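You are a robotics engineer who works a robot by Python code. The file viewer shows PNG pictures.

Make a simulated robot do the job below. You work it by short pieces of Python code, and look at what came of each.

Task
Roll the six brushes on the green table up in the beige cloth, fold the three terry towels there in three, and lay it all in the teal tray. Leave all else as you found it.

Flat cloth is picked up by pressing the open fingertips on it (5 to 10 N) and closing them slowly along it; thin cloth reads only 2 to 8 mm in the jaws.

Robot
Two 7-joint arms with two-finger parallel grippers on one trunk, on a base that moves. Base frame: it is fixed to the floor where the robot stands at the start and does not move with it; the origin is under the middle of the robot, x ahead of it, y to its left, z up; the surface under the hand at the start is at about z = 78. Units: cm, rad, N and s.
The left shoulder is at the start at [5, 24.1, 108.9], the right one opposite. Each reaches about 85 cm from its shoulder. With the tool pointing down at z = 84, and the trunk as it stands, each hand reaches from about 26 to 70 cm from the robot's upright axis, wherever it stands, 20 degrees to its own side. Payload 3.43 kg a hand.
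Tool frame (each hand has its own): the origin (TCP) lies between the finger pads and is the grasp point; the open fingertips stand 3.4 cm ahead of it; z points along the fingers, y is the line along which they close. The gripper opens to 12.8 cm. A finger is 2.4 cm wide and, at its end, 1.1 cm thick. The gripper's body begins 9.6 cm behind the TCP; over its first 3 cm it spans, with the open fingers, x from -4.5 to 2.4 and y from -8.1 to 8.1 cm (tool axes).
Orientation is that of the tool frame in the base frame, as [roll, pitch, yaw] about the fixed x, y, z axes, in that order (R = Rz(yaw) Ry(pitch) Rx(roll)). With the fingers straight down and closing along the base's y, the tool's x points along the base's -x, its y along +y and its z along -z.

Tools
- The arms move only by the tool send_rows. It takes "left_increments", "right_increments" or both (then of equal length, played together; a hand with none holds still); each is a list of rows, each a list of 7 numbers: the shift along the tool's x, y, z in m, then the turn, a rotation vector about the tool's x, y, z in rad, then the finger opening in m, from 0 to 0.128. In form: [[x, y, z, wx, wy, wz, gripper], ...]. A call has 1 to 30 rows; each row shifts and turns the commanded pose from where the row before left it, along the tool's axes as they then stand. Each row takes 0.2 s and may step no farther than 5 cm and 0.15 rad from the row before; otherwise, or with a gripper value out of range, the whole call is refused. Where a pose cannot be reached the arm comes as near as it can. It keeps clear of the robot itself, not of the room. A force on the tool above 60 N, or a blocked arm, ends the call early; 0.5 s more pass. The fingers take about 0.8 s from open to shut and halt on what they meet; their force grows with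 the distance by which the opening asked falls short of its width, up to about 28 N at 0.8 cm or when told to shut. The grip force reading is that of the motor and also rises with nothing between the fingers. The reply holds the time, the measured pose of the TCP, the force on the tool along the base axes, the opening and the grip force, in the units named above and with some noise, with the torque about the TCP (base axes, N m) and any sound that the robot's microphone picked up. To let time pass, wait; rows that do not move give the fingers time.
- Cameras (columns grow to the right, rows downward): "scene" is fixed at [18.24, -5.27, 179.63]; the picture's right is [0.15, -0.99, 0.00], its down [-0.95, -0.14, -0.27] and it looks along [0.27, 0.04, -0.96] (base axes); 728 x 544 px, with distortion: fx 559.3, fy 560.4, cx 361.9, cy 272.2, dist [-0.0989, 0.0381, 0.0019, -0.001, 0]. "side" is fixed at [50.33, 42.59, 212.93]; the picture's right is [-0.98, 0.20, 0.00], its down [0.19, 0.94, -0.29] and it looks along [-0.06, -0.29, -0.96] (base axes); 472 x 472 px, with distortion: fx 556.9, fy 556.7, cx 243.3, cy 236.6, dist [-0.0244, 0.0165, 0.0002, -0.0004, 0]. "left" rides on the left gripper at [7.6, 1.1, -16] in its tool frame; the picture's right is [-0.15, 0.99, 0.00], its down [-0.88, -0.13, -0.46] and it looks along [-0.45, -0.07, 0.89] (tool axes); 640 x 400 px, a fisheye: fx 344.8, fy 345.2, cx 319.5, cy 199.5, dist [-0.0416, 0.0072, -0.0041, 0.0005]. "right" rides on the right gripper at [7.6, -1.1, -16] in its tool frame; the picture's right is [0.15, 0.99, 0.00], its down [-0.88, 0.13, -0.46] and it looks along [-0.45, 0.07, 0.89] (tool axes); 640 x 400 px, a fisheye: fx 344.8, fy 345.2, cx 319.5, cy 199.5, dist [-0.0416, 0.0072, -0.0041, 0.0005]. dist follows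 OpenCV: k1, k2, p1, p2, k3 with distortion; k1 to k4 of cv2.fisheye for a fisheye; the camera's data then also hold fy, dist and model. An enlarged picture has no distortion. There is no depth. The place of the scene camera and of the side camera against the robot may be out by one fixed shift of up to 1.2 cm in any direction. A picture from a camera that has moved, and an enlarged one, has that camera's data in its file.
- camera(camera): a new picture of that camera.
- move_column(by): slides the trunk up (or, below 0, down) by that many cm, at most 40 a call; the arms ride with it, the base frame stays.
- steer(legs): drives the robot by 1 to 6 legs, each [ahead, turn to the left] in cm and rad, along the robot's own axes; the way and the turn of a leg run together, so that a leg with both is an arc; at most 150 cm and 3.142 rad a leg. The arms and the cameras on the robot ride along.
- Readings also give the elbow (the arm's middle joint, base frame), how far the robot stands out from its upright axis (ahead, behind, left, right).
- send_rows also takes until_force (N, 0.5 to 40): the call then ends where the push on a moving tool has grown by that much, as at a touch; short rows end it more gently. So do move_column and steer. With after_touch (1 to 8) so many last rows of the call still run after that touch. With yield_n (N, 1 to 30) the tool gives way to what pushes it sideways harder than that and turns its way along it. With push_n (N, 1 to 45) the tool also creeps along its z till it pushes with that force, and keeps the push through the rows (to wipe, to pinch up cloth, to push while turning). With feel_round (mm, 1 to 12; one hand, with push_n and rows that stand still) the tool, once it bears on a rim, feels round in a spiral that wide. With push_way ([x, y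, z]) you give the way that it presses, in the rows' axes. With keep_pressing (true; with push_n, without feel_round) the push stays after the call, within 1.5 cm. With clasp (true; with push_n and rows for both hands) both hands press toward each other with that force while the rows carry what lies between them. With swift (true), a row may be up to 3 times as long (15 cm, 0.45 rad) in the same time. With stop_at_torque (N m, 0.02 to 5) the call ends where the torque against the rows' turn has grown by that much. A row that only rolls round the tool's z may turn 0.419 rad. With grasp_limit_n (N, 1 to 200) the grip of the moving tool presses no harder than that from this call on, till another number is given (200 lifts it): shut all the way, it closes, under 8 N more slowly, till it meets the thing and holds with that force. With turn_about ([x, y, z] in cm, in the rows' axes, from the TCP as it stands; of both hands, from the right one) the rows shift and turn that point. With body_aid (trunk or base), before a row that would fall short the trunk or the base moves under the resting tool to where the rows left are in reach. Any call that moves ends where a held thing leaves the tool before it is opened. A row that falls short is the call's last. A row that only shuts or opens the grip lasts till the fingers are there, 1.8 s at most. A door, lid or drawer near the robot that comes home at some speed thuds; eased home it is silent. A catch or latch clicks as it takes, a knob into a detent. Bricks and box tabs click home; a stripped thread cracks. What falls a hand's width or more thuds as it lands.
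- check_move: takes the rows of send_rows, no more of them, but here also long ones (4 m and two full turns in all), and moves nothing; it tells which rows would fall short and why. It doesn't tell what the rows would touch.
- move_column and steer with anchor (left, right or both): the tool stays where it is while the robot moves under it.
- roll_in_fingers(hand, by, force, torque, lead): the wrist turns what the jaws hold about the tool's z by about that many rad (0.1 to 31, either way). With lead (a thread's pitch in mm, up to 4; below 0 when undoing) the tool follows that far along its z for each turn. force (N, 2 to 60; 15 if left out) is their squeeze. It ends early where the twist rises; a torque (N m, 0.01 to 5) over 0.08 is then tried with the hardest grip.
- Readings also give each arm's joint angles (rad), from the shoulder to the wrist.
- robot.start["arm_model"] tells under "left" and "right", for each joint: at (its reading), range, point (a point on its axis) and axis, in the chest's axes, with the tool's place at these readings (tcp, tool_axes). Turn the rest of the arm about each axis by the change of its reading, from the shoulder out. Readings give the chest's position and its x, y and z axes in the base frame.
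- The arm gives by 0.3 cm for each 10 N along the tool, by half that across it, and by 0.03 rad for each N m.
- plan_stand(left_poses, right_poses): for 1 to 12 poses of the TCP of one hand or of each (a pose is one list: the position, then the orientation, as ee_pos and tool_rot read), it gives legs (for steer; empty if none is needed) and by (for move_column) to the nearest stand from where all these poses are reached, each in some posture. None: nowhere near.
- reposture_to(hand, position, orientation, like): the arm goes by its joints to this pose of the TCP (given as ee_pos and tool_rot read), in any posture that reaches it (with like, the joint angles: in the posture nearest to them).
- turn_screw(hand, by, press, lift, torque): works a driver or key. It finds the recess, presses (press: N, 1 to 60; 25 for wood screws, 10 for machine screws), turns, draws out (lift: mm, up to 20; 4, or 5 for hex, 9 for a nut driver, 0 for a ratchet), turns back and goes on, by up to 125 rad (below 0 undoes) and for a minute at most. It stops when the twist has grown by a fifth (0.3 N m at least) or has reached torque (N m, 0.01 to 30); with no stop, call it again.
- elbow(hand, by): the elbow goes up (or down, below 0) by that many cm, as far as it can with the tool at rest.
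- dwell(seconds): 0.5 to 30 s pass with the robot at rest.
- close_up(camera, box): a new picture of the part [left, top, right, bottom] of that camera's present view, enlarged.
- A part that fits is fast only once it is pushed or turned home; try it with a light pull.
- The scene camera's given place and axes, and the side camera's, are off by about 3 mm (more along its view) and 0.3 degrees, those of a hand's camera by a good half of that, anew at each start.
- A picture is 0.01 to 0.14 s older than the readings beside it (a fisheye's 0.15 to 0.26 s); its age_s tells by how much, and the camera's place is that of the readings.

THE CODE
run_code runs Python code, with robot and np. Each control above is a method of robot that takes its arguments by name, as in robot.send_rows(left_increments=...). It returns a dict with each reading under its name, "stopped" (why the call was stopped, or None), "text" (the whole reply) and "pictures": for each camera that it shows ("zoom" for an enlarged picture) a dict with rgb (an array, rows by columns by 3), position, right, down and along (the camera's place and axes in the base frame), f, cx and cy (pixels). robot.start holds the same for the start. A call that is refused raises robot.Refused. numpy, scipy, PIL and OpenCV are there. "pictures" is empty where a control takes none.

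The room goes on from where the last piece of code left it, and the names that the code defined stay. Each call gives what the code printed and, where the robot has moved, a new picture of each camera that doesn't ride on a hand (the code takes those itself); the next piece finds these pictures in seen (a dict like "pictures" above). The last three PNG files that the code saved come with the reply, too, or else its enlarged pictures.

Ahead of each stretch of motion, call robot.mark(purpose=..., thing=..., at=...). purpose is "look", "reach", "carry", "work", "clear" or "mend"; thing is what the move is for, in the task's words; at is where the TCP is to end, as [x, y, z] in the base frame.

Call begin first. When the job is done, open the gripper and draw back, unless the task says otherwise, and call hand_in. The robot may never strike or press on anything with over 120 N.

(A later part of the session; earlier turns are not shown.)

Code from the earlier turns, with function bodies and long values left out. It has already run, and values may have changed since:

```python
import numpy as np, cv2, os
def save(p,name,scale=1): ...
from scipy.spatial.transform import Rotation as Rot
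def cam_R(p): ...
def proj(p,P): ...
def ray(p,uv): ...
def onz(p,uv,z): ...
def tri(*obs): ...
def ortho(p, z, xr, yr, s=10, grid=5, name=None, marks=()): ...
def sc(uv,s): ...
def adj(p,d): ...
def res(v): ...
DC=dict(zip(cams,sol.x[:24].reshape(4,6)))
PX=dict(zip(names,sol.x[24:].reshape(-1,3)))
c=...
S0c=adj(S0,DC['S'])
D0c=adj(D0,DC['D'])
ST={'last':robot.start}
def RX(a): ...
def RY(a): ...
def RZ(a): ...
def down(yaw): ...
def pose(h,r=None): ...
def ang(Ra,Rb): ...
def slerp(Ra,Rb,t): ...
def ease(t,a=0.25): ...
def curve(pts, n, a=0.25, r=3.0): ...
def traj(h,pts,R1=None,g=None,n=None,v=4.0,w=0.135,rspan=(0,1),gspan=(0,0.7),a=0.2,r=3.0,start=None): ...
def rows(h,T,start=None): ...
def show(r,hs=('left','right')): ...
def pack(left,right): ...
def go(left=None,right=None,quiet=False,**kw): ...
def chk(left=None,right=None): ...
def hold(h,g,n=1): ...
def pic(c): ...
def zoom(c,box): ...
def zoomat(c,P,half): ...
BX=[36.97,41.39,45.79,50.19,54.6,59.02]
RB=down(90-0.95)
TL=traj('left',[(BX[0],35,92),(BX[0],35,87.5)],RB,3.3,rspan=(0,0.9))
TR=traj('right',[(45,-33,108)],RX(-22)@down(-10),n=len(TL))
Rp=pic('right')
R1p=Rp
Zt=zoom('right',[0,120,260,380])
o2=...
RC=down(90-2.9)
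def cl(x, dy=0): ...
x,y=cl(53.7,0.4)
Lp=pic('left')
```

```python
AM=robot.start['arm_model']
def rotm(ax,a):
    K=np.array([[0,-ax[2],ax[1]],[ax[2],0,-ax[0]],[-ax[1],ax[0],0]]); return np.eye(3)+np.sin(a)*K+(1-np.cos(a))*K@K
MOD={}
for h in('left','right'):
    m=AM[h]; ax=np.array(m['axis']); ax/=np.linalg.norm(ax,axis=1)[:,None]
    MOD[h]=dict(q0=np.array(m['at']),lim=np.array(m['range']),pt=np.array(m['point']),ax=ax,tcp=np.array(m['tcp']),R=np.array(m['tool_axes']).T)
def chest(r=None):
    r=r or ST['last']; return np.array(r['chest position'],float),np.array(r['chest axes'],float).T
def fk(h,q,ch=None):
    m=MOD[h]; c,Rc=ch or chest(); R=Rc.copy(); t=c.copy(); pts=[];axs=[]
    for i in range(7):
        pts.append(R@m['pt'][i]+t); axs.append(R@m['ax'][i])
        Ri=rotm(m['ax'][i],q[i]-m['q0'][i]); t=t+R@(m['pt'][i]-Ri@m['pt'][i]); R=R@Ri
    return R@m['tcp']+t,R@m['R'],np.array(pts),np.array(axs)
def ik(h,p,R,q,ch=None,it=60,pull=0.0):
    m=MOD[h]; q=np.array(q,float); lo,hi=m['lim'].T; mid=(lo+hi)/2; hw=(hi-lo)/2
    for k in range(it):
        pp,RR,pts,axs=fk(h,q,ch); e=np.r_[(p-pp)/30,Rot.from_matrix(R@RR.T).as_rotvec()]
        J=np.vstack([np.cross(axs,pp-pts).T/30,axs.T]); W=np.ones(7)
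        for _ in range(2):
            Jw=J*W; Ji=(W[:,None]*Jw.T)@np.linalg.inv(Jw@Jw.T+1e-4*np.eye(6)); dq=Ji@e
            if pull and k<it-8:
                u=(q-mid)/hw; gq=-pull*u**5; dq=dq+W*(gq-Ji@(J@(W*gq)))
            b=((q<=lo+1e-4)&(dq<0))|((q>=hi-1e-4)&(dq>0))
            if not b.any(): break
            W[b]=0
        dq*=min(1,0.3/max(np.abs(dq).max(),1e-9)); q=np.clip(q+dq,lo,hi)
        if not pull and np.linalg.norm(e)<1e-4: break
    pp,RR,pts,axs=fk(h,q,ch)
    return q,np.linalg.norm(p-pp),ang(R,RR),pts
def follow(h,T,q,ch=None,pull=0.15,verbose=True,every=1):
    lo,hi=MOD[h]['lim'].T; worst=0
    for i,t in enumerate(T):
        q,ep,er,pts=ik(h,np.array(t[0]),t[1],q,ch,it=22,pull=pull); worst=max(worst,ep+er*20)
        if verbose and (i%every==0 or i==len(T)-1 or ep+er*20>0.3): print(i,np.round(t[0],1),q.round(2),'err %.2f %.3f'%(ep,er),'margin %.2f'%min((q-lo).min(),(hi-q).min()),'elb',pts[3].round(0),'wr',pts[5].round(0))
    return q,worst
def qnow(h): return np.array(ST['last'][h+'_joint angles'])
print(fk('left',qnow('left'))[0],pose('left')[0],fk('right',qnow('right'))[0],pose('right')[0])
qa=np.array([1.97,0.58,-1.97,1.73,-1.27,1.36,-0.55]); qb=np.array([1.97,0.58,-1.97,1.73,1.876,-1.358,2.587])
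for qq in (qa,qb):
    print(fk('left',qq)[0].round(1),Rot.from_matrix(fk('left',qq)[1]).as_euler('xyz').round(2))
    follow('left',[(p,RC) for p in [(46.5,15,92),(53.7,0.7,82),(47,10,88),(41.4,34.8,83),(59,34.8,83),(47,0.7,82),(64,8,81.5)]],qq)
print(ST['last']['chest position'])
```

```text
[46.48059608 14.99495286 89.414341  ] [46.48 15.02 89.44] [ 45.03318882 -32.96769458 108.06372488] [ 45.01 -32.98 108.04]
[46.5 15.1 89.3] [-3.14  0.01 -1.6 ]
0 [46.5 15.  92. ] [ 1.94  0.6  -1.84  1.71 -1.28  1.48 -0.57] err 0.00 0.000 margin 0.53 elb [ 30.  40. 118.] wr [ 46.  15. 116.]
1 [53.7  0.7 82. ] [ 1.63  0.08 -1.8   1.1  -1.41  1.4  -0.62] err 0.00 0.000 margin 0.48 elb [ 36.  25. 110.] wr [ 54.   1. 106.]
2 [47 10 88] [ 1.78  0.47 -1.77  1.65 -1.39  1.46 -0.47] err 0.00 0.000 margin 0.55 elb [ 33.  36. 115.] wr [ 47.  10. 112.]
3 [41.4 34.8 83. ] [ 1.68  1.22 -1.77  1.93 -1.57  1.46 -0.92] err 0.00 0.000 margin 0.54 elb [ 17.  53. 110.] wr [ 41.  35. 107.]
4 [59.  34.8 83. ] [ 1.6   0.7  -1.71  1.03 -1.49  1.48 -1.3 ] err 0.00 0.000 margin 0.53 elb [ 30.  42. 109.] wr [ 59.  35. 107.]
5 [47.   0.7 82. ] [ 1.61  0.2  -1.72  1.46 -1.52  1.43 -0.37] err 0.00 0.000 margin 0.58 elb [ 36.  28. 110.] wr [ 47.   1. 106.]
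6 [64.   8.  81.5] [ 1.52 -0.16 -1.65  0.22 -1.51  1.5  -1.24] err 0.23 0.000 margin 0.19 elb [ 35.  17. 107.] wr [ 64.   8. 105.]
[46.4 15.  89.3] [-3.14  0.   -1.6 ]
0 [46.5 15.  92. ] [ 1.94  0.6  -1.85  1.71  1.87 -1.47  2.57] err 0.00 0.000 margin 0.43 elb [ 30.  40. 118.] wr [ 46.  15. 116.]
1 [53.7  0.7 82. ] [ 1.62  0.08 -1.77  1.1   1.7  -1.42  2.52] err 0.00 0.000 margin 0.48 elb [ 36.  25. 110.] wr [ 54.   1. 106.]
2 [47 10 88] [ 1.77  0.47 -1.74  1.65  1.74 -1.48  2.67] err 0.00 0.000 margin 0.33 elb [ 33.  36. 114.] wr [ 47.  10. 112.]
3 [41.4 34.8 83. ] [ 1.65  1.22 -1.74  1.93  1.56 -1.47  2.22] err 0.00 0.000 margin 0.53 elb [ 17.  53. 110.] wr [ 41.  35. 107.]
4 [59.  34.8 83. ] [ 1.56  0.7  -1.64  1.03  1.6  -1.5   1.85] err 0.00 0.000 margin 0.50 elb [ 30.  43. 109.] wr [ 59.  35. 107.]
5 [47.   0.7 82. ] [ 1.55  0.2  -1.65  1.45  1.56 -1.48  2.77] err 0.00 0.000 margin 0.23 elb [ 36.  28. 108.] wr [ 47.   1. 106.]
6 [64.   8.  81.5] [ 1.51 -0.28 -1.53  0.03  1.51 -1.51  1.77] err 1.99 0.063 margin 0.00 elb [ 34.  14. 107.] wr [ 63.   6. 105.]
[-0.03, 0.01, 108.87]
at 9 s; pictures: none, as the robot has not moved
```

```python
def cone(h,phi,al,yaw=0):
    base=RX(-(90-al))@down(90) if h=='left' else RX(90-al)@down(-90)
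    return RZ(yaw)@RY(phi)@base
print(cone('left',0,45).round(2)); print(cone('right',0,45).round(2))
for al in (45,30):
  for qq in (qa,qb):
    print('alpha',al,qq)
    q,_=follow('left',[((45,5,90),cone('left',0,a)) for a in (90,70,al)],qq,verbose=False)
    q,_=follow('left',[((45,4,96),cone('left',f,al)) for f in (0,20,45,60)],q,verbose=False)
    follow('left',[((45,4,96),cone('left',f,al)) for f in range(60,-181,-15)],q,every=2)
```

```text
[[-0.   -1.    0.  ]
 [-0.71  0.   -0.71]
 [ 0.71 -0.   -0.71]]
[[-0.    1.    0.  ]
 [ 0.71  0.    0.71]
 [ 0.71  0.   -0.71]]
alpha 45 [ 1.97  0.58 -1.97  1.73 -1.27  1.36 -0.55]
0 [45  4 96] [ 1.46  0.45 -1.51  1.05 -0.46  1.67 -0.47] err 0.00 0.000 margin 0.34 elb [ 34.  36. 106.] wr [ 59.  21. 104.]
2 [45  4 96] [ 1.54  0.63 -1.48  1.44 -0.73  1.35 -0.61] err 0.00 0.000 margin 0.66 elb [ 31.  41. 108.] wr [ 53.  21. 110.]
4 [45  4 96] [ 1.56  0.81 -1.43  1.83 -1.11  1.04 -0.64] err 0.00 0.000 margin 0.68 elb [ 28.  45. 109.] wr [ 45.  21. 113.]
6 [45  4 96] [ 1.5   0.95 -1.43  2.17 -1.7   0.76 -0.51] err 0.00 0.000 margin 0.34 elb [ 25.  48. 108.] wr [ 37.  21. 110.]
8 [45  4 96] [ 1.04  0.99 -1.18  2.39 -2.53  0.69 -0.42] err 0.00 0.000 margin 0.13 elb [ 21.  49. 100.] wr [ 31.  21. 104.]
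10 [45  4 96] [ 0.08  0.52 -0.43  2.36 -2.56  0.55 -1.56] err 0.00 0.000 margin 0.15 elb [ 9. 39. 82.] wr [28. 21. 96.]
12 [45  4 96] [ 0.22  0.74 -0.79  2.12 -2.19 -0.26 -2.25] err 0.00 0.000 margin 0.40 elb [12. 44. 86.] wr [31. 21. 88.]
14 [45  4 96] [ 0.66  0.76 -1.31  1.76 -2.38 -0.92 -2.33] err 0.00 0.000 margin 0.48 elb [20. 44. 90.] wr [37. 21. 82.]
16 [45  4 96] [ 0.94  0.6  -1.57  1.36 -2.52 -1.38 -2.51] err 0.00 0.000 margin 0.34 elb [26. 40. 93.] wr [45. 21. 79.]
alpha 45 [ 1.97   0.58  -1.97   1.73   1.876 -1.358  2.587]
0 [45  4 96] [ 1.34  0.43 -1.26  1.05  2.5  -1.72  2.77] err 0.00 0.000 margin 0.23 elb [ 33.  35. 103.] wr [ 59.  21. 104.]
2 [45  4 96] [ 1.41  0.61 -1.28  1.44  2.27 -1.43  2.61] err 0.00 0.000 margin 0.40 elb [ 31.  40. 105.] wr [ 53.  21. 110.]
4 [45  4 96] [ 1.46  0.79 -1.31  1.83  1.97 -1.1   2.53] err 0.00 0.000 margin 0.47 elb [ 28.  45. 107.] wr [ 45.  21. 113.]
6 [45  4 96] [ 1.37  0.93 -1.28  2.17  1.42 -0.84  2.61] err 0.00 0.000 margin 0.34 elb [ 25.  48. 105.] wr [ 37.  21. 110.]
8 [45  4 96] [ 0.74  0.88 -0.85  2.39  0.71 -0.83  2.48] err 0.00 0.000 margin 0.13 elb [20. 47. 94.] wr [ 31.  21. 104.]
10 [45  4 96] [ 0.2   0.69 -0.59  2.36  0.32 -0.46  1.97] err 0.00 0.000 margin 0.15 elb [11. 43. 85.] wr [28. 21. 96.]
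12 [45  4 96] [ 0.09  0.61 -0.6   2.12  0.16  0.17  1.6 ] err 0.00 0.000 margin 0.40 elb [ 9. 41. 83.] wr [31. 21. 88.]
14 [45  4 96] [ 0.21  0.52 -0.66  1.76  0.02  0.75  1.37] err 0.00 0.000 margin 0.75 elb [12. 38. 82.] wr [37. 21. 82.]
16 [45  4 96] [ 0.44  0.39 -0.7   1.36 -0.13  1.26  1.13] err 0.00 0.000 margin 0.75 elb [19. 35. 83.] wr [45. 21. 79.]
alpha 30 [ 1.97  0.58 -1.97  1.73 -1.27  1.36 -0.55]
0 [45  4 96] [ 1.31  0.64 -1.36  1.32 -0.47  1.39 -0.42] err 0.00 0.000 margin 0.62 elb [ 30.  41. 103.] wr [ 55.  24. 102.]
2 [45  4 96] [ 1.33  0.76 -1.31  1.57 -0.71  1.17 -0.66] err 0.00 0.000 margin 0.83 elb [ 28.  44. 104.] wr [ 51.  24. 106.]
4 [45  4 96] [ 1.29  0.89 -1.25  1.84 -0.99  0.91 -0.86] err 0.00 0.000 margin 0.67 elb [ 25.  47. 104.] wr [ 45.  24. 108.]
6 [45  4 96] [ 1.21  1.   -1.23  2.08 -1.33  0.62 -1.02] err 0.00 0.000 margin 0.43 elb [ 22.  49. 103.] wr [ 39.  24. 106.]
8 [45  4 96] [ 1.03  1.07 -1.22  2.22 -1.84  0.3  -1.12] err 0.00 0.000 margin 0.29 elb [ 20.  50. 101.] wr [ 35.  24. 102.]
10 [45  4 96] [ 0.66  1.01 -1.01  2.21 -2.07  0.05 -1.57] err 0.00 0.000 margin 0.31 elb [17. 50. 95.] wr [33. 24. 96.]
12 [45  4 96] [ 0.87  1.   -1.41  2.04 -2.18 -0.46 -1.95] err 0.00 0.000 margin 0.47 elb [19. 49. 97.] wr [35. 24. 90.]
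14 [45  4 96] [ 1.01  0.88 -1.62  1.79 -2.38 -0.87 -2.21] err 0.00 0.000 margin 0.48 elb [23. 47. 98.] wr [39. 24. 86.]
16 [45  4 96] [ 1.13  0.74 -1.74  1.52 -2.54 -1.19 -2.48] err 0.00 0.000 margin 0.33 elb [27. 44. 98.] wr [45. 24. 84.]
alpha 30 [ 1.97   0.58  -1.97   1.73   1.876 -1.358  2.587]
0 [45  4 96] [ 1.17  0.6  -1.13  1.32  2.51 -1.45  2.82] err 0.00 0.000 margin 0.18 elb [30. 40. 99.] wr [ 55.  24. 102.]
2 [45  4 96] [ 1.18  0.71 -1.08  1.57  2.27 -1.26  2.58] err 0.00 0.000 margin 0.43 elb [ 28.  43. 100.] wr [ 51.  24. 106.]
4 [45  4 96] [ 1.13  0.84 -1.03  1.84  2.02 -1.02  2.36] err 0.00 0.000 margin 0.64 elb [ 25.  46. 100.] wr [ 45.  24. 108.]
6 [45  4 96] [ 1.01  0.95 -1.    2.08  1.71 -0.74  2.16] err 0.00 0.000 margin 0.43 elb [ 22.  48. 100.] wr [ 39.  24. 106.]
8 [45  4 96] [ 0.81  1.01 -0.96  2.22  1.33 -0.43  1.93] err 0.00 0.000 margin 0.29 elb [19. 49. 97.] wr [ 35.  24. 102.]
10 [45  4 96] [ 0.65  1.01 -1.    2.21  1.09 -0.05  1.54] err 0.00 0.000 margin 0.31 elb [17. 50. 95.] wr [33. 24. 96.]
12 [45  4 96] [ 0.74  0.98 -1.25  2.04  0.81  0.4   1.31] err 0.00 0.000 margin 0.47 elb [18. 49. 95.] wr [35. 24. 90.]
14 [45  4 96] [ 0.74  0.86 -1.26  1.79  0.48  0.76  1.14] err 0.00 0.000 margin 0.72 elb [20. 46. 93.] wr [39. 24. 86.]
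16 [45  4 96] [ 0.77  0.72 -1.2   1.52  0.19  1.08  0.94] err 0.00 0.000 margin 0.93 elb [23. 43. 92.] wr [45. 24. 84.]
at 9 s; pictures: none, as the robot has not moved
```

```python
tgt=np.array([x,y,92.])
qt,ep,er,pts=ik('left',tgt,RC,[1.8,0.2,-1.85,1.2,1.8,-1.5,2.5],pull=0.1); print(qt.round(2),ep,pts[3])
q0=qnow('left')
for t in np.linspace(0,1,11):
    p,R,pts,_=fk('left',q0+(qt-q0)*t); print(round(t,1),p.round(1),R[:,2].round(2),pts[3].round(0))
print(robot.check_move(left_increments=rows('left',[(tgt,RC,0)]))['text'])
print(tri((S0c,(391,435)),(D0c,(302,205))), tri((Lp,(500,35)),(D0c,(302,205))))
```

```text
[ 1.77  0.08 -1.69  1.07  1.8  -1.58  2.5 ] 4.01429687503536e-14 [ 35.42537023  24.53025128 114.91496462]
0.0 [46.5 15.  89.4] [ 0.  0. -1.] [ 30.  40. 119.]
0.1 [50.2 31.8 94.8] [ 0.11  0.09 -0.99] [ 23.  46. 122.]
0.2 [47.7 45.7 97.2] [ 0.15  0.08 -0.99] [ 15.  51. 121.]
0.3 [43.2 53.6 94.2] [ 0.17 -0.05 -0.98] [  9.  54. 116.]
0.4 [41.  54.2 87.5] [ 0.19 -0.26 -0.95] [  7.  55. 109.]
0.5 [42.7 47.8 81. ] [ 0.16 -0.47 -0.87] [  9.  54. 102.]
0.6 [46.8 36.7 78. ] [ 0.06 -0.63 -0.77] [15. 51. 97.]
0.7 [50.5 23.9 79.1] [-0.08 -0.67 -0.74] [23. 46. 96.]
0.8 [52.2 12.5 82.7] [-0.2  -0.56 -0.8 ] [ 30.  39. 100.]
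0.9 [52.6  4.5 87. ] [-0.19 -0.32 -0.93] [ 35.  32. 106.]
1.0 [53.7  0.7 92. ] [-0. -0. -1.] [ 35.  25. 115.]
left hand would fall short: row 1 (row 1: joint 1, 2 at its end (1 is at the shoulder); short by 16.2 cm and 0.017 rad; another posture of the arm reaches the last pose; with body_aid the robot looks for a place from which the rows are in reach)
(array([ 19.17, -12.76,  44.74]), array([1.21, 1.21])) (array([31.5 ,  5.03, 88.37]), array([4.78, 4.78]))
at 9 s; pictures: scene, side
```

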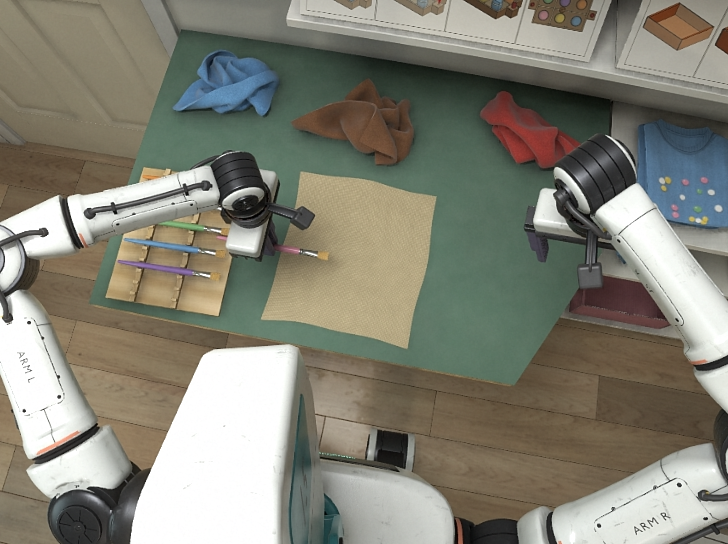

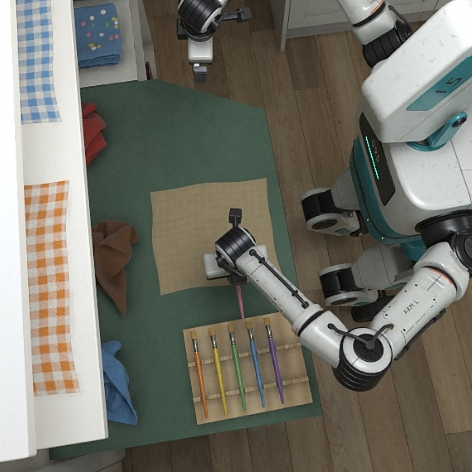

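```python
for P in [(44,22,99),(42,28,97),(40,32,96),(38,36,96),(36,38,96)]:
    P=np.array(P,float)
    qs,w=follow('left',traj('left',[P],RC),qnow('left'),pull=0.05,verbose=False)
    qe,ep,er,pts=ik('left',P,RC,[qs[0]+np.pi,np.pi-qs[1],qs[2]-np.pi,*qs[3:]],pull=0.1)
    pp=np.array([fk('left',qs+(qe-qs)*t)[0] for t in np.linspace(0,1,21)])
    print(P,qs.round(2),qe.round(2),'dev %.1f'%np.linalg.norm(pp-P,axis=1).max(),'minz %.1f'%pp[:,2].min(),'maxy %.1f'%pp[:,1].max(),round(w,2))
```

```text
[44. 22. 99.] [-0.76  2.44  0.93  1.78  2.14 -1.42  2.36] [ 2.1   0.8  -1.82  1.78  1.95 -1.63  2.46] dev 23.6 minz 94.3 maxy 44.9 0.0
[42. 28. 97.] [-0.65  2.27  0.77  1.89  2.08 -1.4   2.26] [ 2.07  1.01 -1.81  1.89  1.88 -1.67  2.38] dev 16.5 minz 92.7 maxy 43.6 0.0
[40. 32. 96.] [-0.54  2.16  0.63  1.95  2.04 -1.4   2.2 ] [ 2.05  1.16 -1.79  1.95  1.83 -1.71  2.31] dev 11.9 minz 92.2 maxy 42.9 0.0
[38. 36. 96.] [-0.39  2.04  0.51  1.99  2.   -1.46  2.12] [ 2.04  1.3  -1.75  1.99  1.8  -1.77  2.22] dev 8.2 minz 92.7 maxy 43.0 0.0
[36. 38. 96.] [-0.25  1.95  0.4   2.03  1.96 -1.52  2.09] [ 2.03  1.39 -1.71  2.03  1.79 -1.81  2.18] dev 5.7 minz 93.4 maxy 42.6 0.0
at 9 s; pictures: none, as the robot has not moved
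```

```python
robot.mark(purpose='mend',thing='pink brush',at=[38,35,97])
r=go(traj('left',[(38,35,97)],RC,0))
r=robot.reposture_to(hand='left',position=[39,33,97],orientation=list(map(float,Rot.from_matrix(RC).as_euler('xyz'))),like=[2.0,1.2,-1.75,1.97,1.8,-1.72,2.27]); ST['last']=r; show(r,['left'])
robot.mark(purpose='carry',thing='pink brush',at=[x,y,81.7])
T=traj('left',[(x,y,89),(x,y,82.8)],RC,0,r=4)
c=chk(T)
if c['text'].startswith('every'): r=go(T)
Lp=pic('left'); save(Lp,'l.png',2)
```

```text
t 10.9 stopped None
  left [38.11, 35.05, 96.92] [-3.142, -0.005, -1.627] F [-0.1, 0.6, -0.4] w 1.05 gf 13.6 q [-0.628, 1.946, 0.852, 1.981, 1.927, -1.614, 2.19] elb [13.6, 52.4, 118.4]
  NOTE ["left joints allow a turn about the tool's z of: [5.236, -0.873]"]
Traceback (most recent call last):
  File "code15", line 4, in <module>
    r=robot.reposture_to(hand='left',position=[39,33,97],orientation=list(map(float,Rot.from_matrix(RC).as_euler('xyz'))),like=[2.0,1.2,-1.75,1.97,1.8,-1.72,2.27]); ST['last']=r; show(r,['left'])
Refused: it found no way there; nothing moved
at 11 s; pictures: scene, side
```

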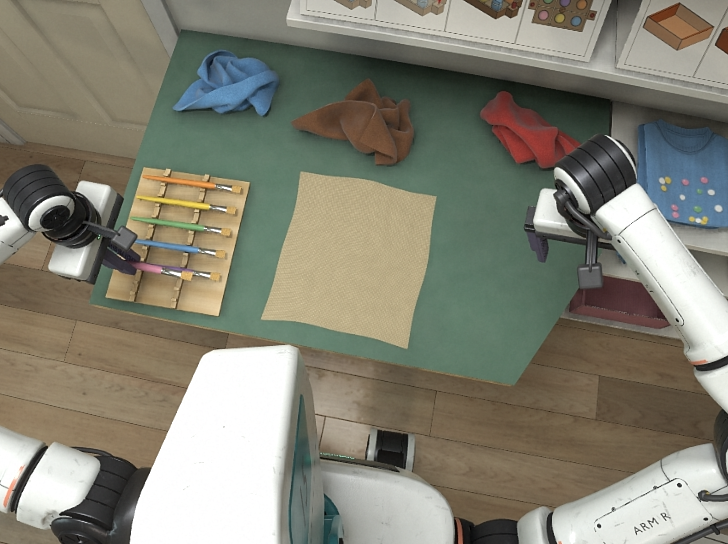

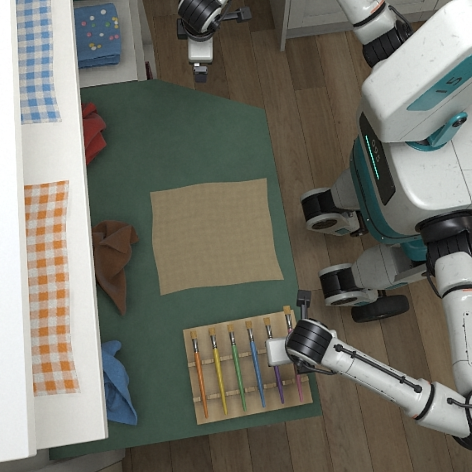

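```python
q0=qnow('left'); P0=pose('left')[0]
def swing(h,q0,qe):
    pp=np.array([fk(h,q0+(qe-q0)*t)[0] for t in np.linspace(0,1,21)]); a,b=pp[0],pp[-1]
    u=np.clip(((pp-a)@(b-a))/max((b-a)@(b-a),1e-6),0,1); d=np.linalg.norm(pp-(a+u[:,None]*(b-a)),axis=1)
    return d.max(),min(a[2],b[2])-pp[:,2].min()
for P in [(39,33,97),(38,36,97),(38,36,92),(41,30,90),(37,39,92)]:
  for q1 in (1.2,1.6,2.0,2.3,2.6):
    qe,ep,er,pts=ik('left',np.array(P,float),RC,[q1,1.25,-q1+0.25,1.97,1.8,-1.7,2.25])
    print(P,qe.round(2),'err %.2f'%ep,'dev %.1f sink %.1f'%swing('left',q0,qe),pts[3].round(0))
```

```text
(39, 33, 97) [ 1.41  1.15 -0.98  1.97  1.69 -2.01  2.35] err 0.00 dev 8.5 sink 2.8 [ 19.  52. 108.]
(39, 33, 97) [ 1.7   1.2  -1.33  1.97  1.76 -1.88  2.33] err 0.00 dev 8.1 sink 3.0 [ 18.  52. 111.]
(39, 33, 97) [ 2.04  1.2  -1.73  1.97  1.83 -1.76  2.3 ] err 0.00 dev 7.7 sink 3.4 [ 17.  52. 114.]
(39, 33, 97) [ 2.28  1.17 -2.03  1.97  1.89 -1.66  2.27] err 0.00 dev 7.3 sink 3.9 [ 16.  52. 117.]
(39, 33, 97) [ 2.5   1.11 -2.3   1.97  1.96 -1.56  2.23] err 0.00 dev 6.6 sink 4.4 [ 15.  51. 120.]
(38, 36, 97) [ 1.37  1.24 -0.93  1.97  1.69 -2.01  2.26] err 0.00 dev 8.2 sink 2.2 [ 17.  53. 108.]
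(38, 36, 97) [ 1.7   1.29 -1.32  1.97  1.76 -1.89  2.24] err 0.00 dev 7.9 sink 2.5 [ 15.  53. 111.]
(38, 36, 97) [ 2.05  1.29 -1.73  1.97  1.81 -1.8   2.22] err 0.00 dev 7.6 sink 3.0 [ 14.  53. 113.]
(38, 36, 97) [ 2.31  1.27 -2.03  1.97  1.86 -1.72  2.2 ] err 0.00 dev 7.3 sink 3.5 [ 14.  53. 116.]
(38, 36, 97) [ 2.55  1.21 -2.32  1.97  1.92 -1.63  2.17] err 0.00 dev 6.7 sink 4.1 [ 13.  53. 118.]
(38, 36, 92) [ 1.26  1.29 -0.98  2.03  1.62 -1.87  2.24] err 0.00 dev 8.3 sink 0.6 [ 15.  53. 107.]
(38, 36, 92) [ 1.6   1.33 -1.38  2.03  1.68 -1.77  2.23] err 0.00 dev 8.2 sink 0.8 [ 14.  54. 110.]
(38, 36, 92) [ 1.96  1.32 -1.79  2.03  1.73 -1.68  2.22] err 0.00 dev 8.0 sink 1.2 [ 14.  54. 112.]
(38, 36, 92) [ 2.23  1.3  -2.09  2.03  1.77 -1.6   2.21] err 0.00 dev 7.6 sink 1.6 [ 14.  53. 114.]
(38, 36, 92) [ 2.47  1.24 -2.38  2.03  1.83 -1.51  2.19] err 0.00 dev 7.0 sink 2.0 [ 13.  53. 117.]
(41, 30, 90) [ 1.27  1.08 -1.04  1.98  1.54 -1.86  2.38] err 0.00 dev 9.4 sink 1.3 [ 21.  51. 105.]
(41, 30, 90) [ 1.58  1.13 -1.42  1.98  1.64 -1.71  2.38] err 0.00 dev 8.7 sink 1.3 [ 20.  51. 109.]
(41, 30, 90) [ 1.9   1.12 -1.81  1.98  1.72 -1.57  2.37] err 0.00 dev 8.0 sink 1.5 [ 20.  51. 113.]
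(41, 30, 90) [ 2.13  1.08 -2.1   1.98  1.8  -1.45  2.34] err 0.00 dev 7.5 sink 1.6 [ 19.  51. 117.]
(41, 30, 90) [ 2.32  1.   -2.34  1.98  1.88 -1.33  2.31] err 0.00 dev 6.8 sink 1.9 [ 19.  49. 120.]
(37, 39, 92) [ 1.23  1.38 -0.97  2.02  1.63 -1.84  2.14] err 0.00 dev 6.3 sink 0.2 [ 12.  54. 108.]
(37, 39, 92) [ 1.6   1.41 -1.38  2.02  1.67 -1.77  2.14] err 0.00 dev 6.4 sink 0.5 [ 12.  54. 109.]
(37, 39, 92) [ 1.98  1.41 -1.79  2.02  1.71 -1.71  2.13] err 0.00 dev 6.4 sink 0.8 [ 12.  54. 111.]
(37, 39, 92) [ 2.26  1.39 -2.1   2.02  1.74 -1.66  2.12] err 0.00 dev 6.3 sink 1.2 [ 11.  54. 113.]
(37, 39, 92) [ 2.52  1.35 -2.4   2.02  1.78 -1.59  2.11] err 0.00 dev 5.8 sink 1.7 [ 11.  54. 115.]
at 11 s; pictures: none, as the robot has not moved
```

```python
robot.mark(purpose='mend',thing='pink brush',at=[38,36,94])
ori=list(map(float,Rot.from_matrix(RC).as_euler('xyz'))); done=False
for P in [(40,32,94),(38,36,94),(37,39,94)]:
  for q1 in (1.6,1.25,2.0):
    qe,ep,er,pts=ik('left',np.array(P,float),RC,[q1,1.25,-q1+0.25,1.97,1.8,-1.7,2.25])
    try:
        r=robot.reposture_to(hand='left',position=list(map(float,P)),orientation=ori,like=list(map(float,qe))); ST['last']=r; show(r,['left']); done=True; break
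    except robot.Refused as e: print(P,qe.round(2),e)
  if done: break
```

```text
(40, 32, 94) [ 1.64  1.17 -1.37  1.98  1.71 -1.81  2.34] it found no way there; nothing moved
(40, 32, 94) [ 1.37  1.13 -1.03  1.98  1.63 -1.93  2.35] it found no way there; nothing moved
(40, 32, 94) [ 1.98  1.18 -1.77  1.98  1.79 -1.68  2.32] it found no way there; nothing moved
(38, 36, 94) [ 1.64  1.31 -1.36  2.01  1.71 -1.82  2.24] it found no way there; nothing moved
(38, 36, 94) [ 1.34  1.28 -1.01  2.01  1.66 -1.91  2.25] it found no way there; nothing moved
(38, 36, 94) [ 2.    1.31 -1.76  2.01  1.76 -1.72  2.22] it found no way there; nothing moved
(37, 39, 94) [ 1.64  1.4  -1.35  2.    1.7  -1.82  2.14] it found no way there; nothing moved
(37, 39, 94) [ 1.32  1.37 -1.    2.    1.67 -1.89  2.15] it found no way there; nothing moved
(37, 39, 94) [ 2.01  1.4  -1.76  2.    1.74 -1.76  2.13] it found no way there; nothing moved
at 11 s; pictures: scene, side
```

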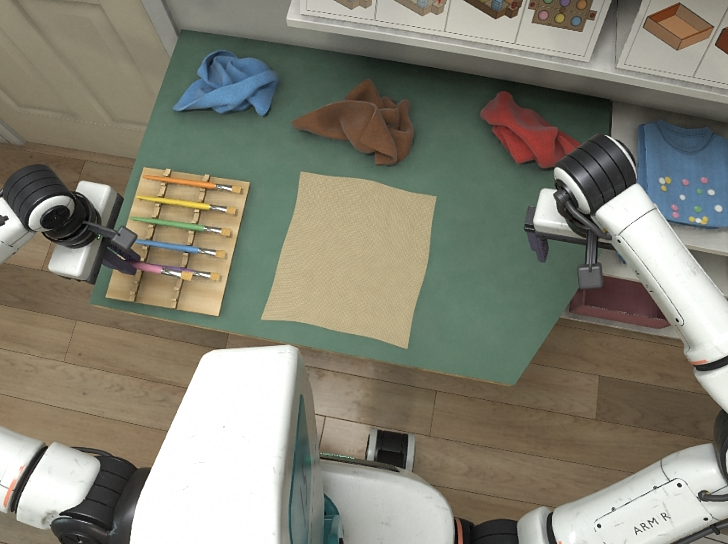

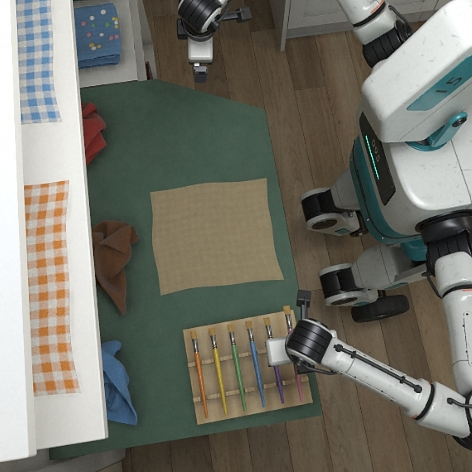

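```python
robot.mark(purpose='carry',thing='pink brush',at=[x,y,97])
done=False
for P,like in [((x,y,97),[1.85,0.05,-1.65,1.0,1.9,-1.7,2.5]),((48,10,97),[1.9,0.45,-1.7,1.5,1.9,-1.65,2.5]),((48,10,97),[1.9,0.45,-1.7,1.5,-1.25,1.65,-0.6]),((x,y,97),None)]:
    try:
        kw={'like':like} if like else {}
        r=robot.reposture_to(hand='left',position=list(map(float,P)),orientation=ori,**kw); ST['last']=r; show(r,['left']); done=True; break
    except robot.Refused as e: print(P,like,e)
```

```text
(np.float64(53.720000000000006), np.float64(0.6649999999999999), 97) [1.85, 0.05, -1.65, 1.0, 1.9, -1.7, 2.5] it found no way there; nothing moved
t 16.6 stopped None
  left [48.04, 10.0, 96.98] [3.138, 0.002, -1.623] F [0.1, 0.8, 2.0] w 1.05 gf 14.3 q [1.89, 0.44, -1.646, 1.525, 1.859, -1.648, 2.604] elb [32.5, 35.5, 117.8]
at 17 s; pictures: scene, side
```

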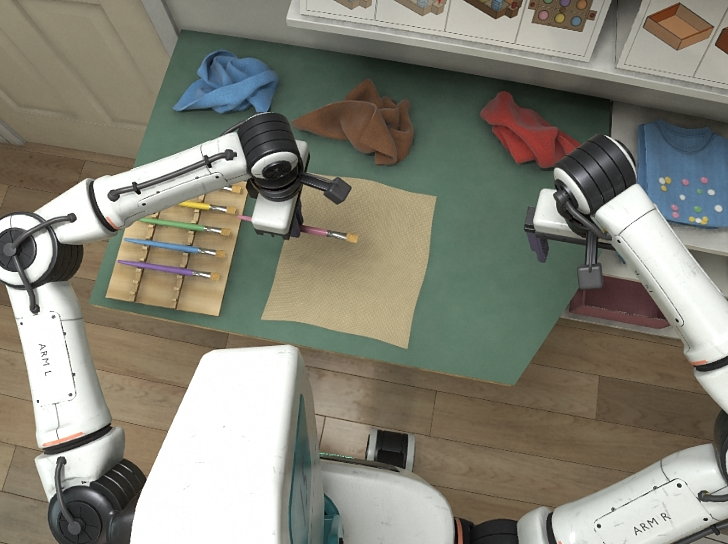

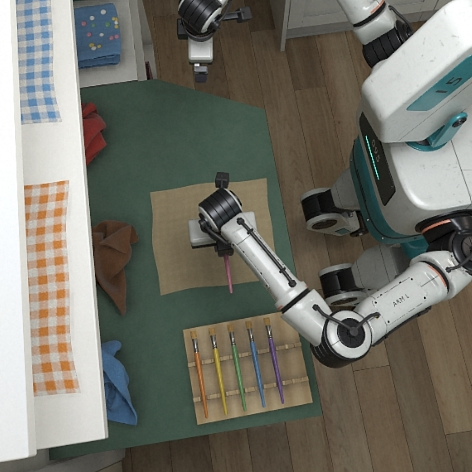

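```python
robot.mark(purpose='carry',thing='pink brush',at=[float(x),float(y),81.7])
T=traj('left',[(x,y,88),(x,y,82.6)],RC,0,r=4)
r=go(T)
r=go(traj('left',[(x,y,81.2)],RC,0,n=7,a=0),until_force=5)
Lp=pic('left'); save(Lp,'l.png',2)
```

```text
t 18.3 stopped None
  left [53.72, 0.61, 82.6] [-3.14, -0.003, -1.623] F [0.4, 1.8, 0.9] w 1.05 gf 13.5 q [1.623, 0.084, -1.758, 1.101, 1.703, -1.428, 2.522] elb [36.0, 24.7, 110.1]
  NOTE ["left joints allow a turn about the tool's z of: [5.411, -0.524]"]
t 20.1 stopped stopped in row 7 (left hand): the force on the tool changed by as much as was asked; the commanded pose now lies on the row's line, as far along as the tool got
  left [53.69, 0.68, 81.84] [-3.14, -0.005, -1.623] F [0.5, 0.3, 1.3] w 1.05 gf 13.1 q [1.609, 0.086, -1.759, 1.101, 1.691, -1.417, 2.522] elb [36.0, 24.8, 109.6]
  NOTE ["left joints allow a turn about the tool's z of: [5.411, -0.524]", "stopped in row 7 (left hand): the force on the tool changed by as much as was asked; the commanded pose now lies on the row's line, as far along as the tool got"]
at 20 s; pictures: scene, side, l.png
```

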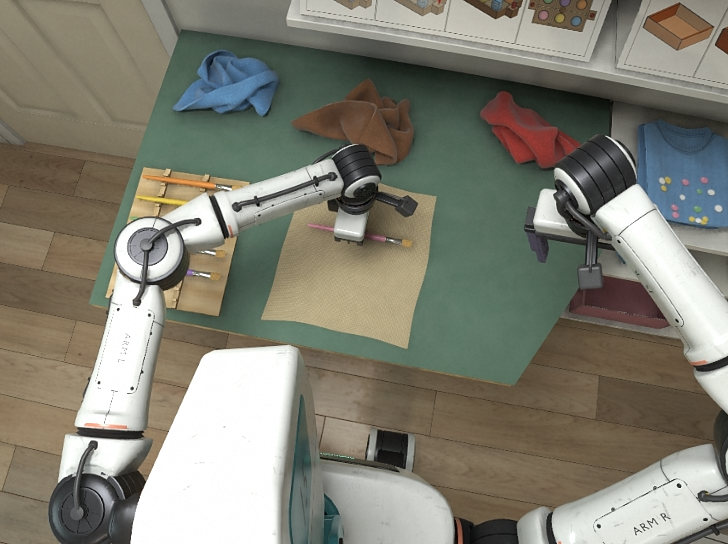

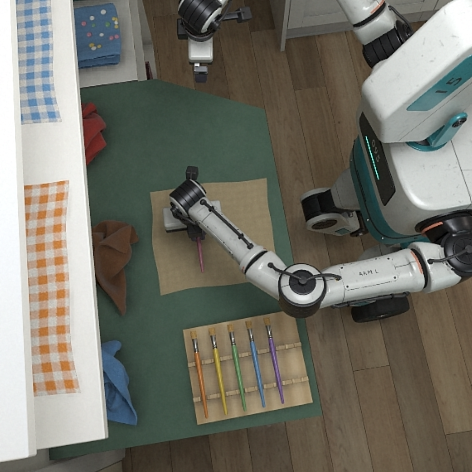

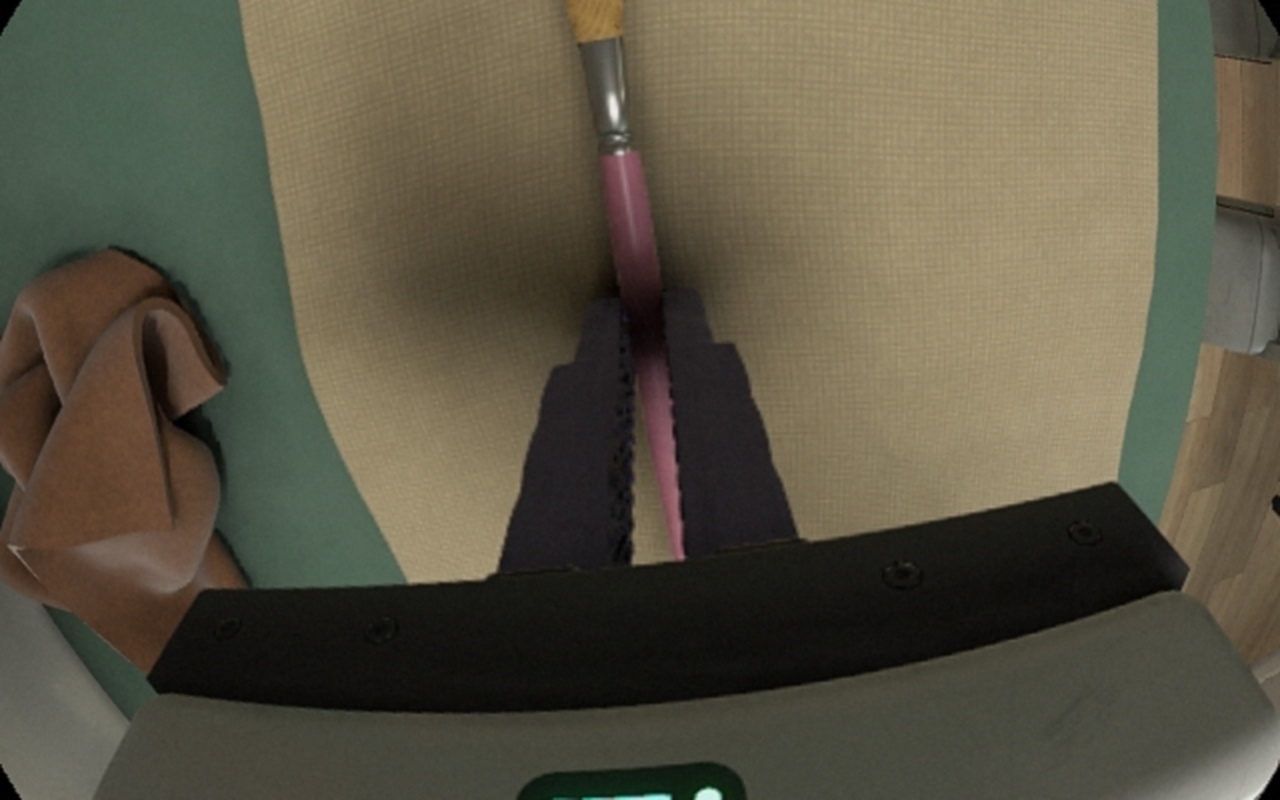

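```python
NAMES=['pink','purple','blue','green','yellow','orange']
def release_and_fetch(i):
    p,R=pose('left')
    robot.mark(purpose='reach',thing=NAMES[i]+' brush',at=[BX[i],34.8,83.2])
    T=[(p,R,1.9)]*3
    T+=traj('left',[(p[0],p[1],89),(BX[i],34.8,90),(BX[i],34.8,83.2)],RB,3.3,r=4,gspan=(0.15,0.5),rspan=(0.2,0.7),start=(p,R,1.9),a=0.25)
    r=go(T,quiet=True)
    r=go(hold('left',0),grasp_limit_n=12); return r
def carry_to(i,xx,z,dy=0.4):
    x,y=cl(xx,dy)
    robot.mark(purpose='carry',thing=NAMES[i]+' brush',at=[float(x),float(y),z])
    return go(traj('left',[(BX[i],34.8,90),(x,y,89),(x,y,z)],RC,0,r=4,rspan=(0.2,0.8),a=0.25))
release_and_fetch(1)
Z=zoomat('scene',(52,0,79),17); ortho(Z,78.8,(40,68),(-16,17),s=28,grid=2,name='o1.png')
```

```text
t 26.7 stopped None
  left [41.24, 34.78, 83.28] [-3.14, 0.004, -1.585] F [1.1, 0.8, 0.7] w 1.05 gf 13.3 q [1.717, 1.223, -1.806, 1.941, 1.578, -1.463, 2.267] elb [17.3, 52.6, 110.1]
  NOTE ["left joints allow a turn about the tool's z of: [5.236, -0.698]"]
at 27 s; pictures: scene, side, o1.png
```

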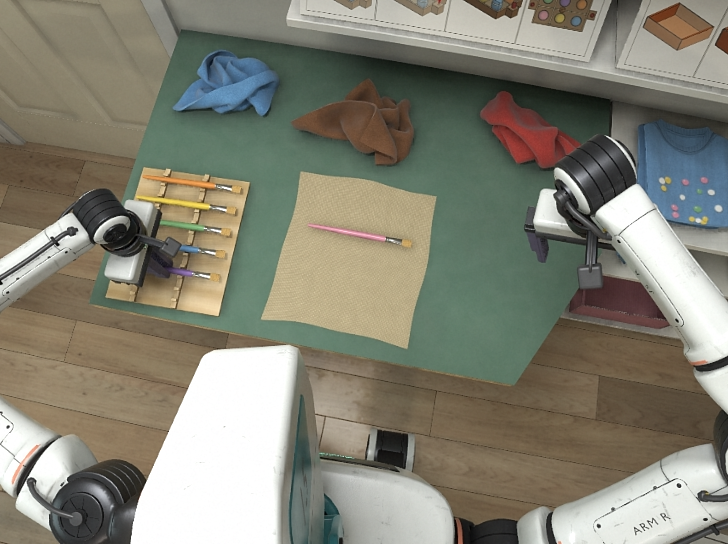

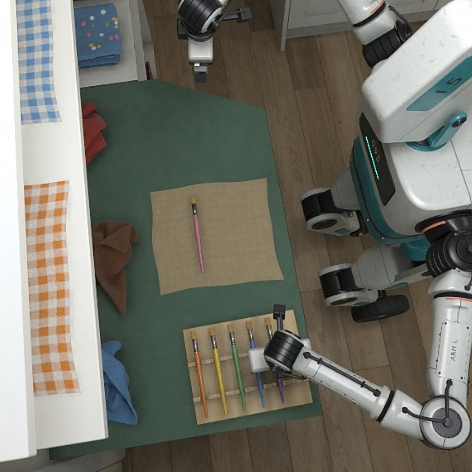

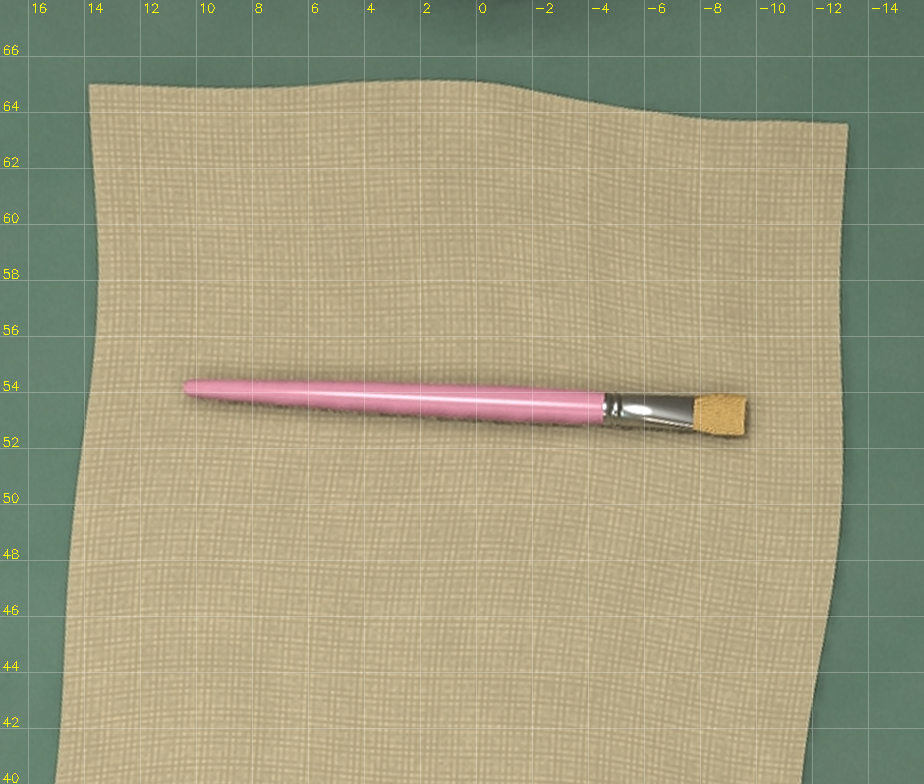

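```python
carry_to(1,52.2,82.95)
release_and_fetch(2)
Z=zoomat('scene',(52,0,79),17); ortho(Z,78.8,(40,68),(-16,17),s=28,grid=2,name='o1.png')
```

```text
t 30.2 stopped None
  left [52.28, 0.67, 82.88] [3.14, 0.003, -1.621] F [1.4, 1.1, 1.1] w 1.05 gf 13.3 q [1.627, 0.108, -1.745, 1.18, 1.688, -1.442, 2.578] elb [36.0, 25.5, 110.2]
  NOTE ["left joints allow a turn about the tool's z of: [5.585, -0.349]"]
t 36.0 stopped None
  left [45.77, 34.86, 83.24] [-3.136, -0.002, -1.586] F [-1.6, 0.8, 0.7] w 1.05 gf 10.8 q [1.689, 1.108, -1.789, 1.752, 1.602, -1.449, 2.19] elb [20.5, 51.0, 110.3]
  NOTE ["left joints allow a turn about the tool's z of: [5.061, -0.698]"]
at 36 s; pictures: scene, side, o1.png
```

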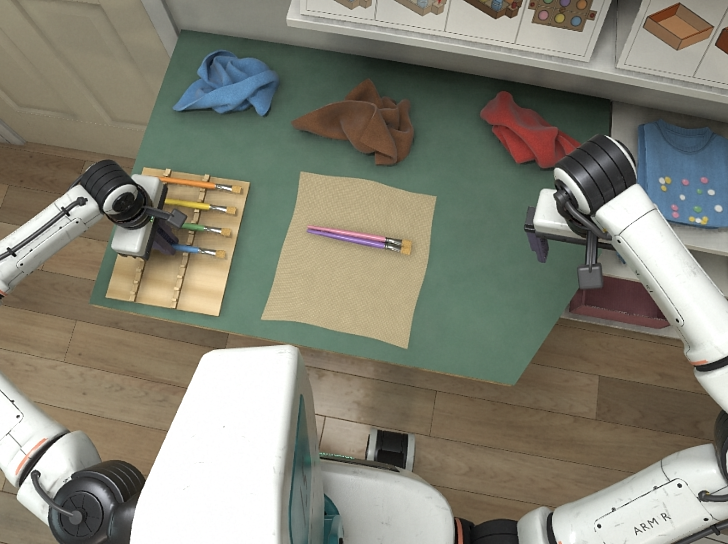

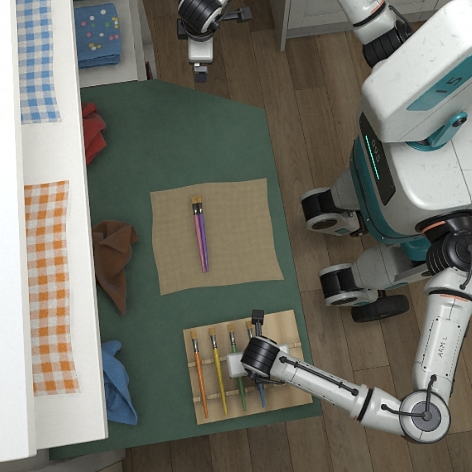

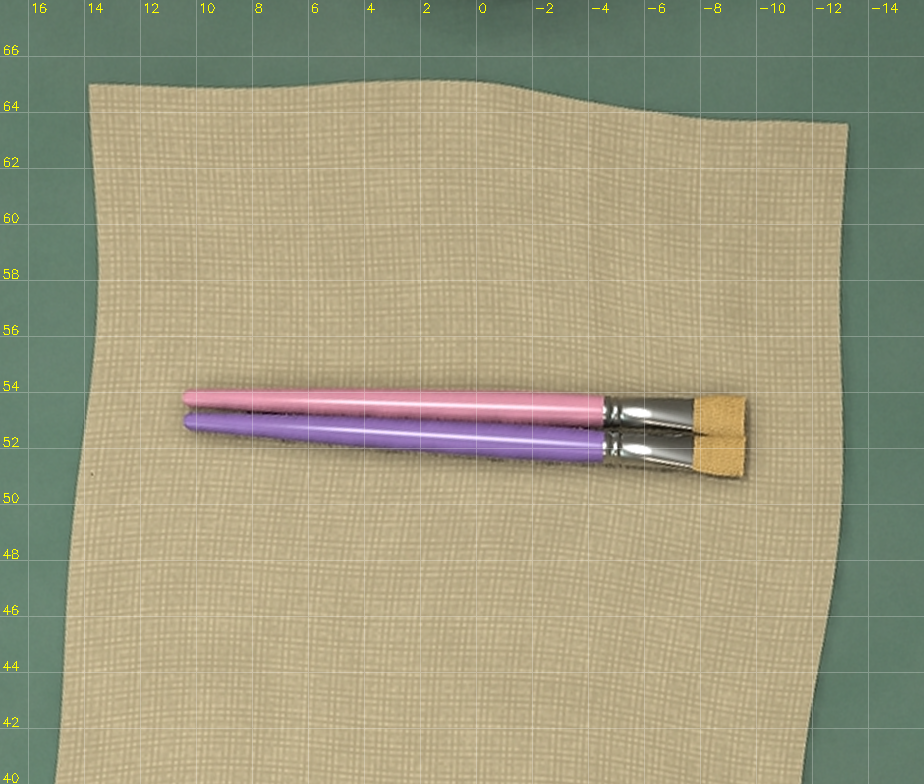

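```python
carry_to(2,50.85,82.95)
release_and_fetch(3)
Z=zoomat('scene',(52,0,79),17); ortho(Z,78.8,(40,68),(-16,17),s=28,grid=2,name='o1.png')
```

```text
t 39.4 stopped None
  left [50.88, 0.75, 82.84] [3.138, -0.002, -1.62] F [-0.5, 2.0, -0.8] w 1.05 gf 10.4 q [1.632, 0.141, -1.745, 1.262, 1.684, -1.433, 2.628] elb [35.9, 26.5, 110.4]
  NOTE ["left joints allow a turn about the tool's z of: [5.585, -0.349]"]
t 45.3 stopped None
  left [50.24, 34.83, 83.29] [3.142, 0.005, -1.586] F [0.1, 2.0, 0.1] w 1.01 gf 14.8 q [1.695, 0.977, -1.805, 1.546, 1.639, -1.445, 2.112] elb [23.9, 48.7, 110.6]
  NOTE ["left joints allow a turn about the tool's z of: [5.061, -0.873]"]
at 45 s; pictures: scene, side, o1.png
```

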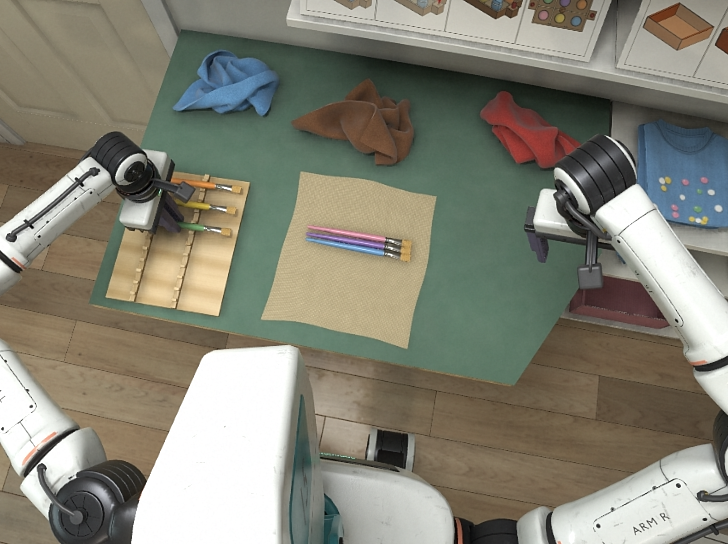

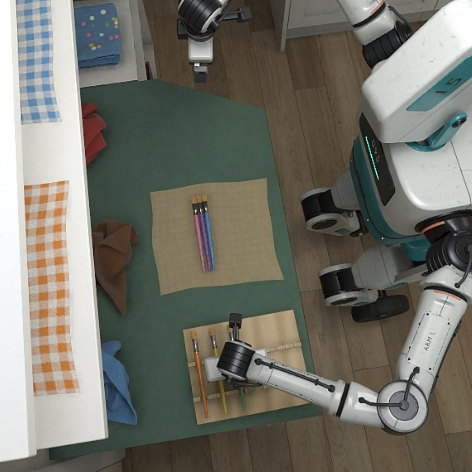

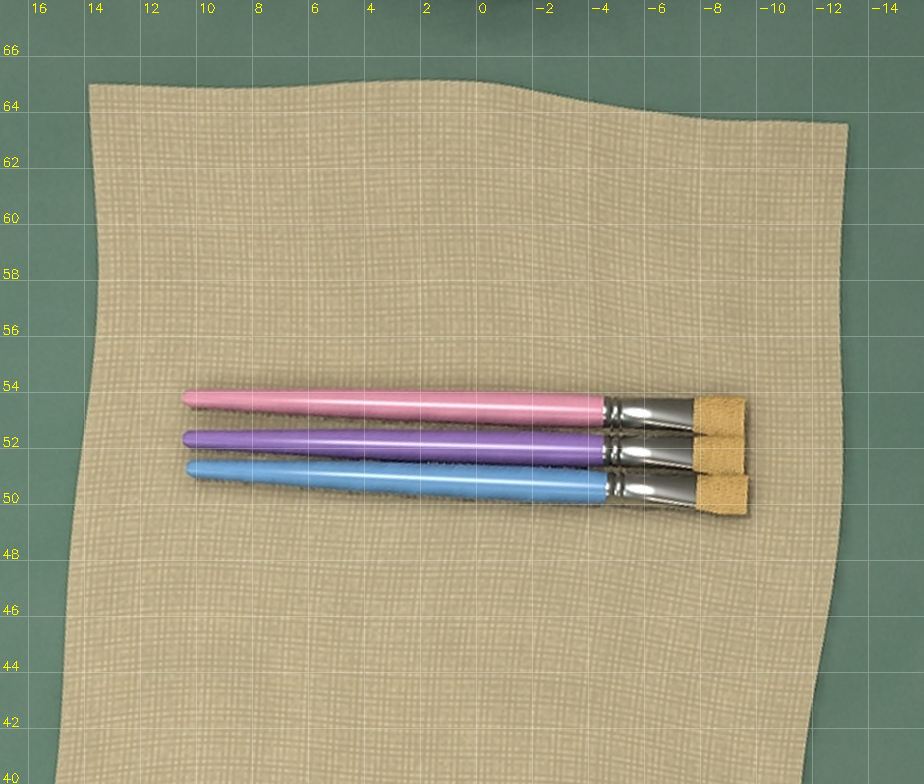

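```python
carry_to(3,49.45,83.05)
release_and_fetch(4)
Z=zoomat('scene',(52,0,79),17); ortho(Z,78.8,(40,68),(-16,17),s=28,grid=2,name='o1.png')
```

```text
t 48.7 stopped None
  left [49.39, 0.92, 83.14] [3.136, -0.005, -1.625] F [0.3, 0.3, -0.2] w 1.01 gf 14.5 q [1.648, 0.173, -1.749, 1.347, 1.689, -1.424, 2.676] elb [35.8, 27.5, 110.8]
  NOTE ["left joints allow a turn about the tool's z of: [5.585, -0.349]"]
t 54.6 stopped None
  left [54.55, 34.79, 83.29] [-3.138, 0.004, -1.588] F [1.6, 0.2, 1.1] w 1.01 gf 14.3 q [1.653, 0.852, -1.768, 1.321, 1.653, -1.454, 2.014] elb [26.9, 46.1, 110.2]
  NOTE ["left joints allow a turn about the tool's z of: [4.887, -0.873]"]
at 55 s; pictures: scene, side, o1.png
```

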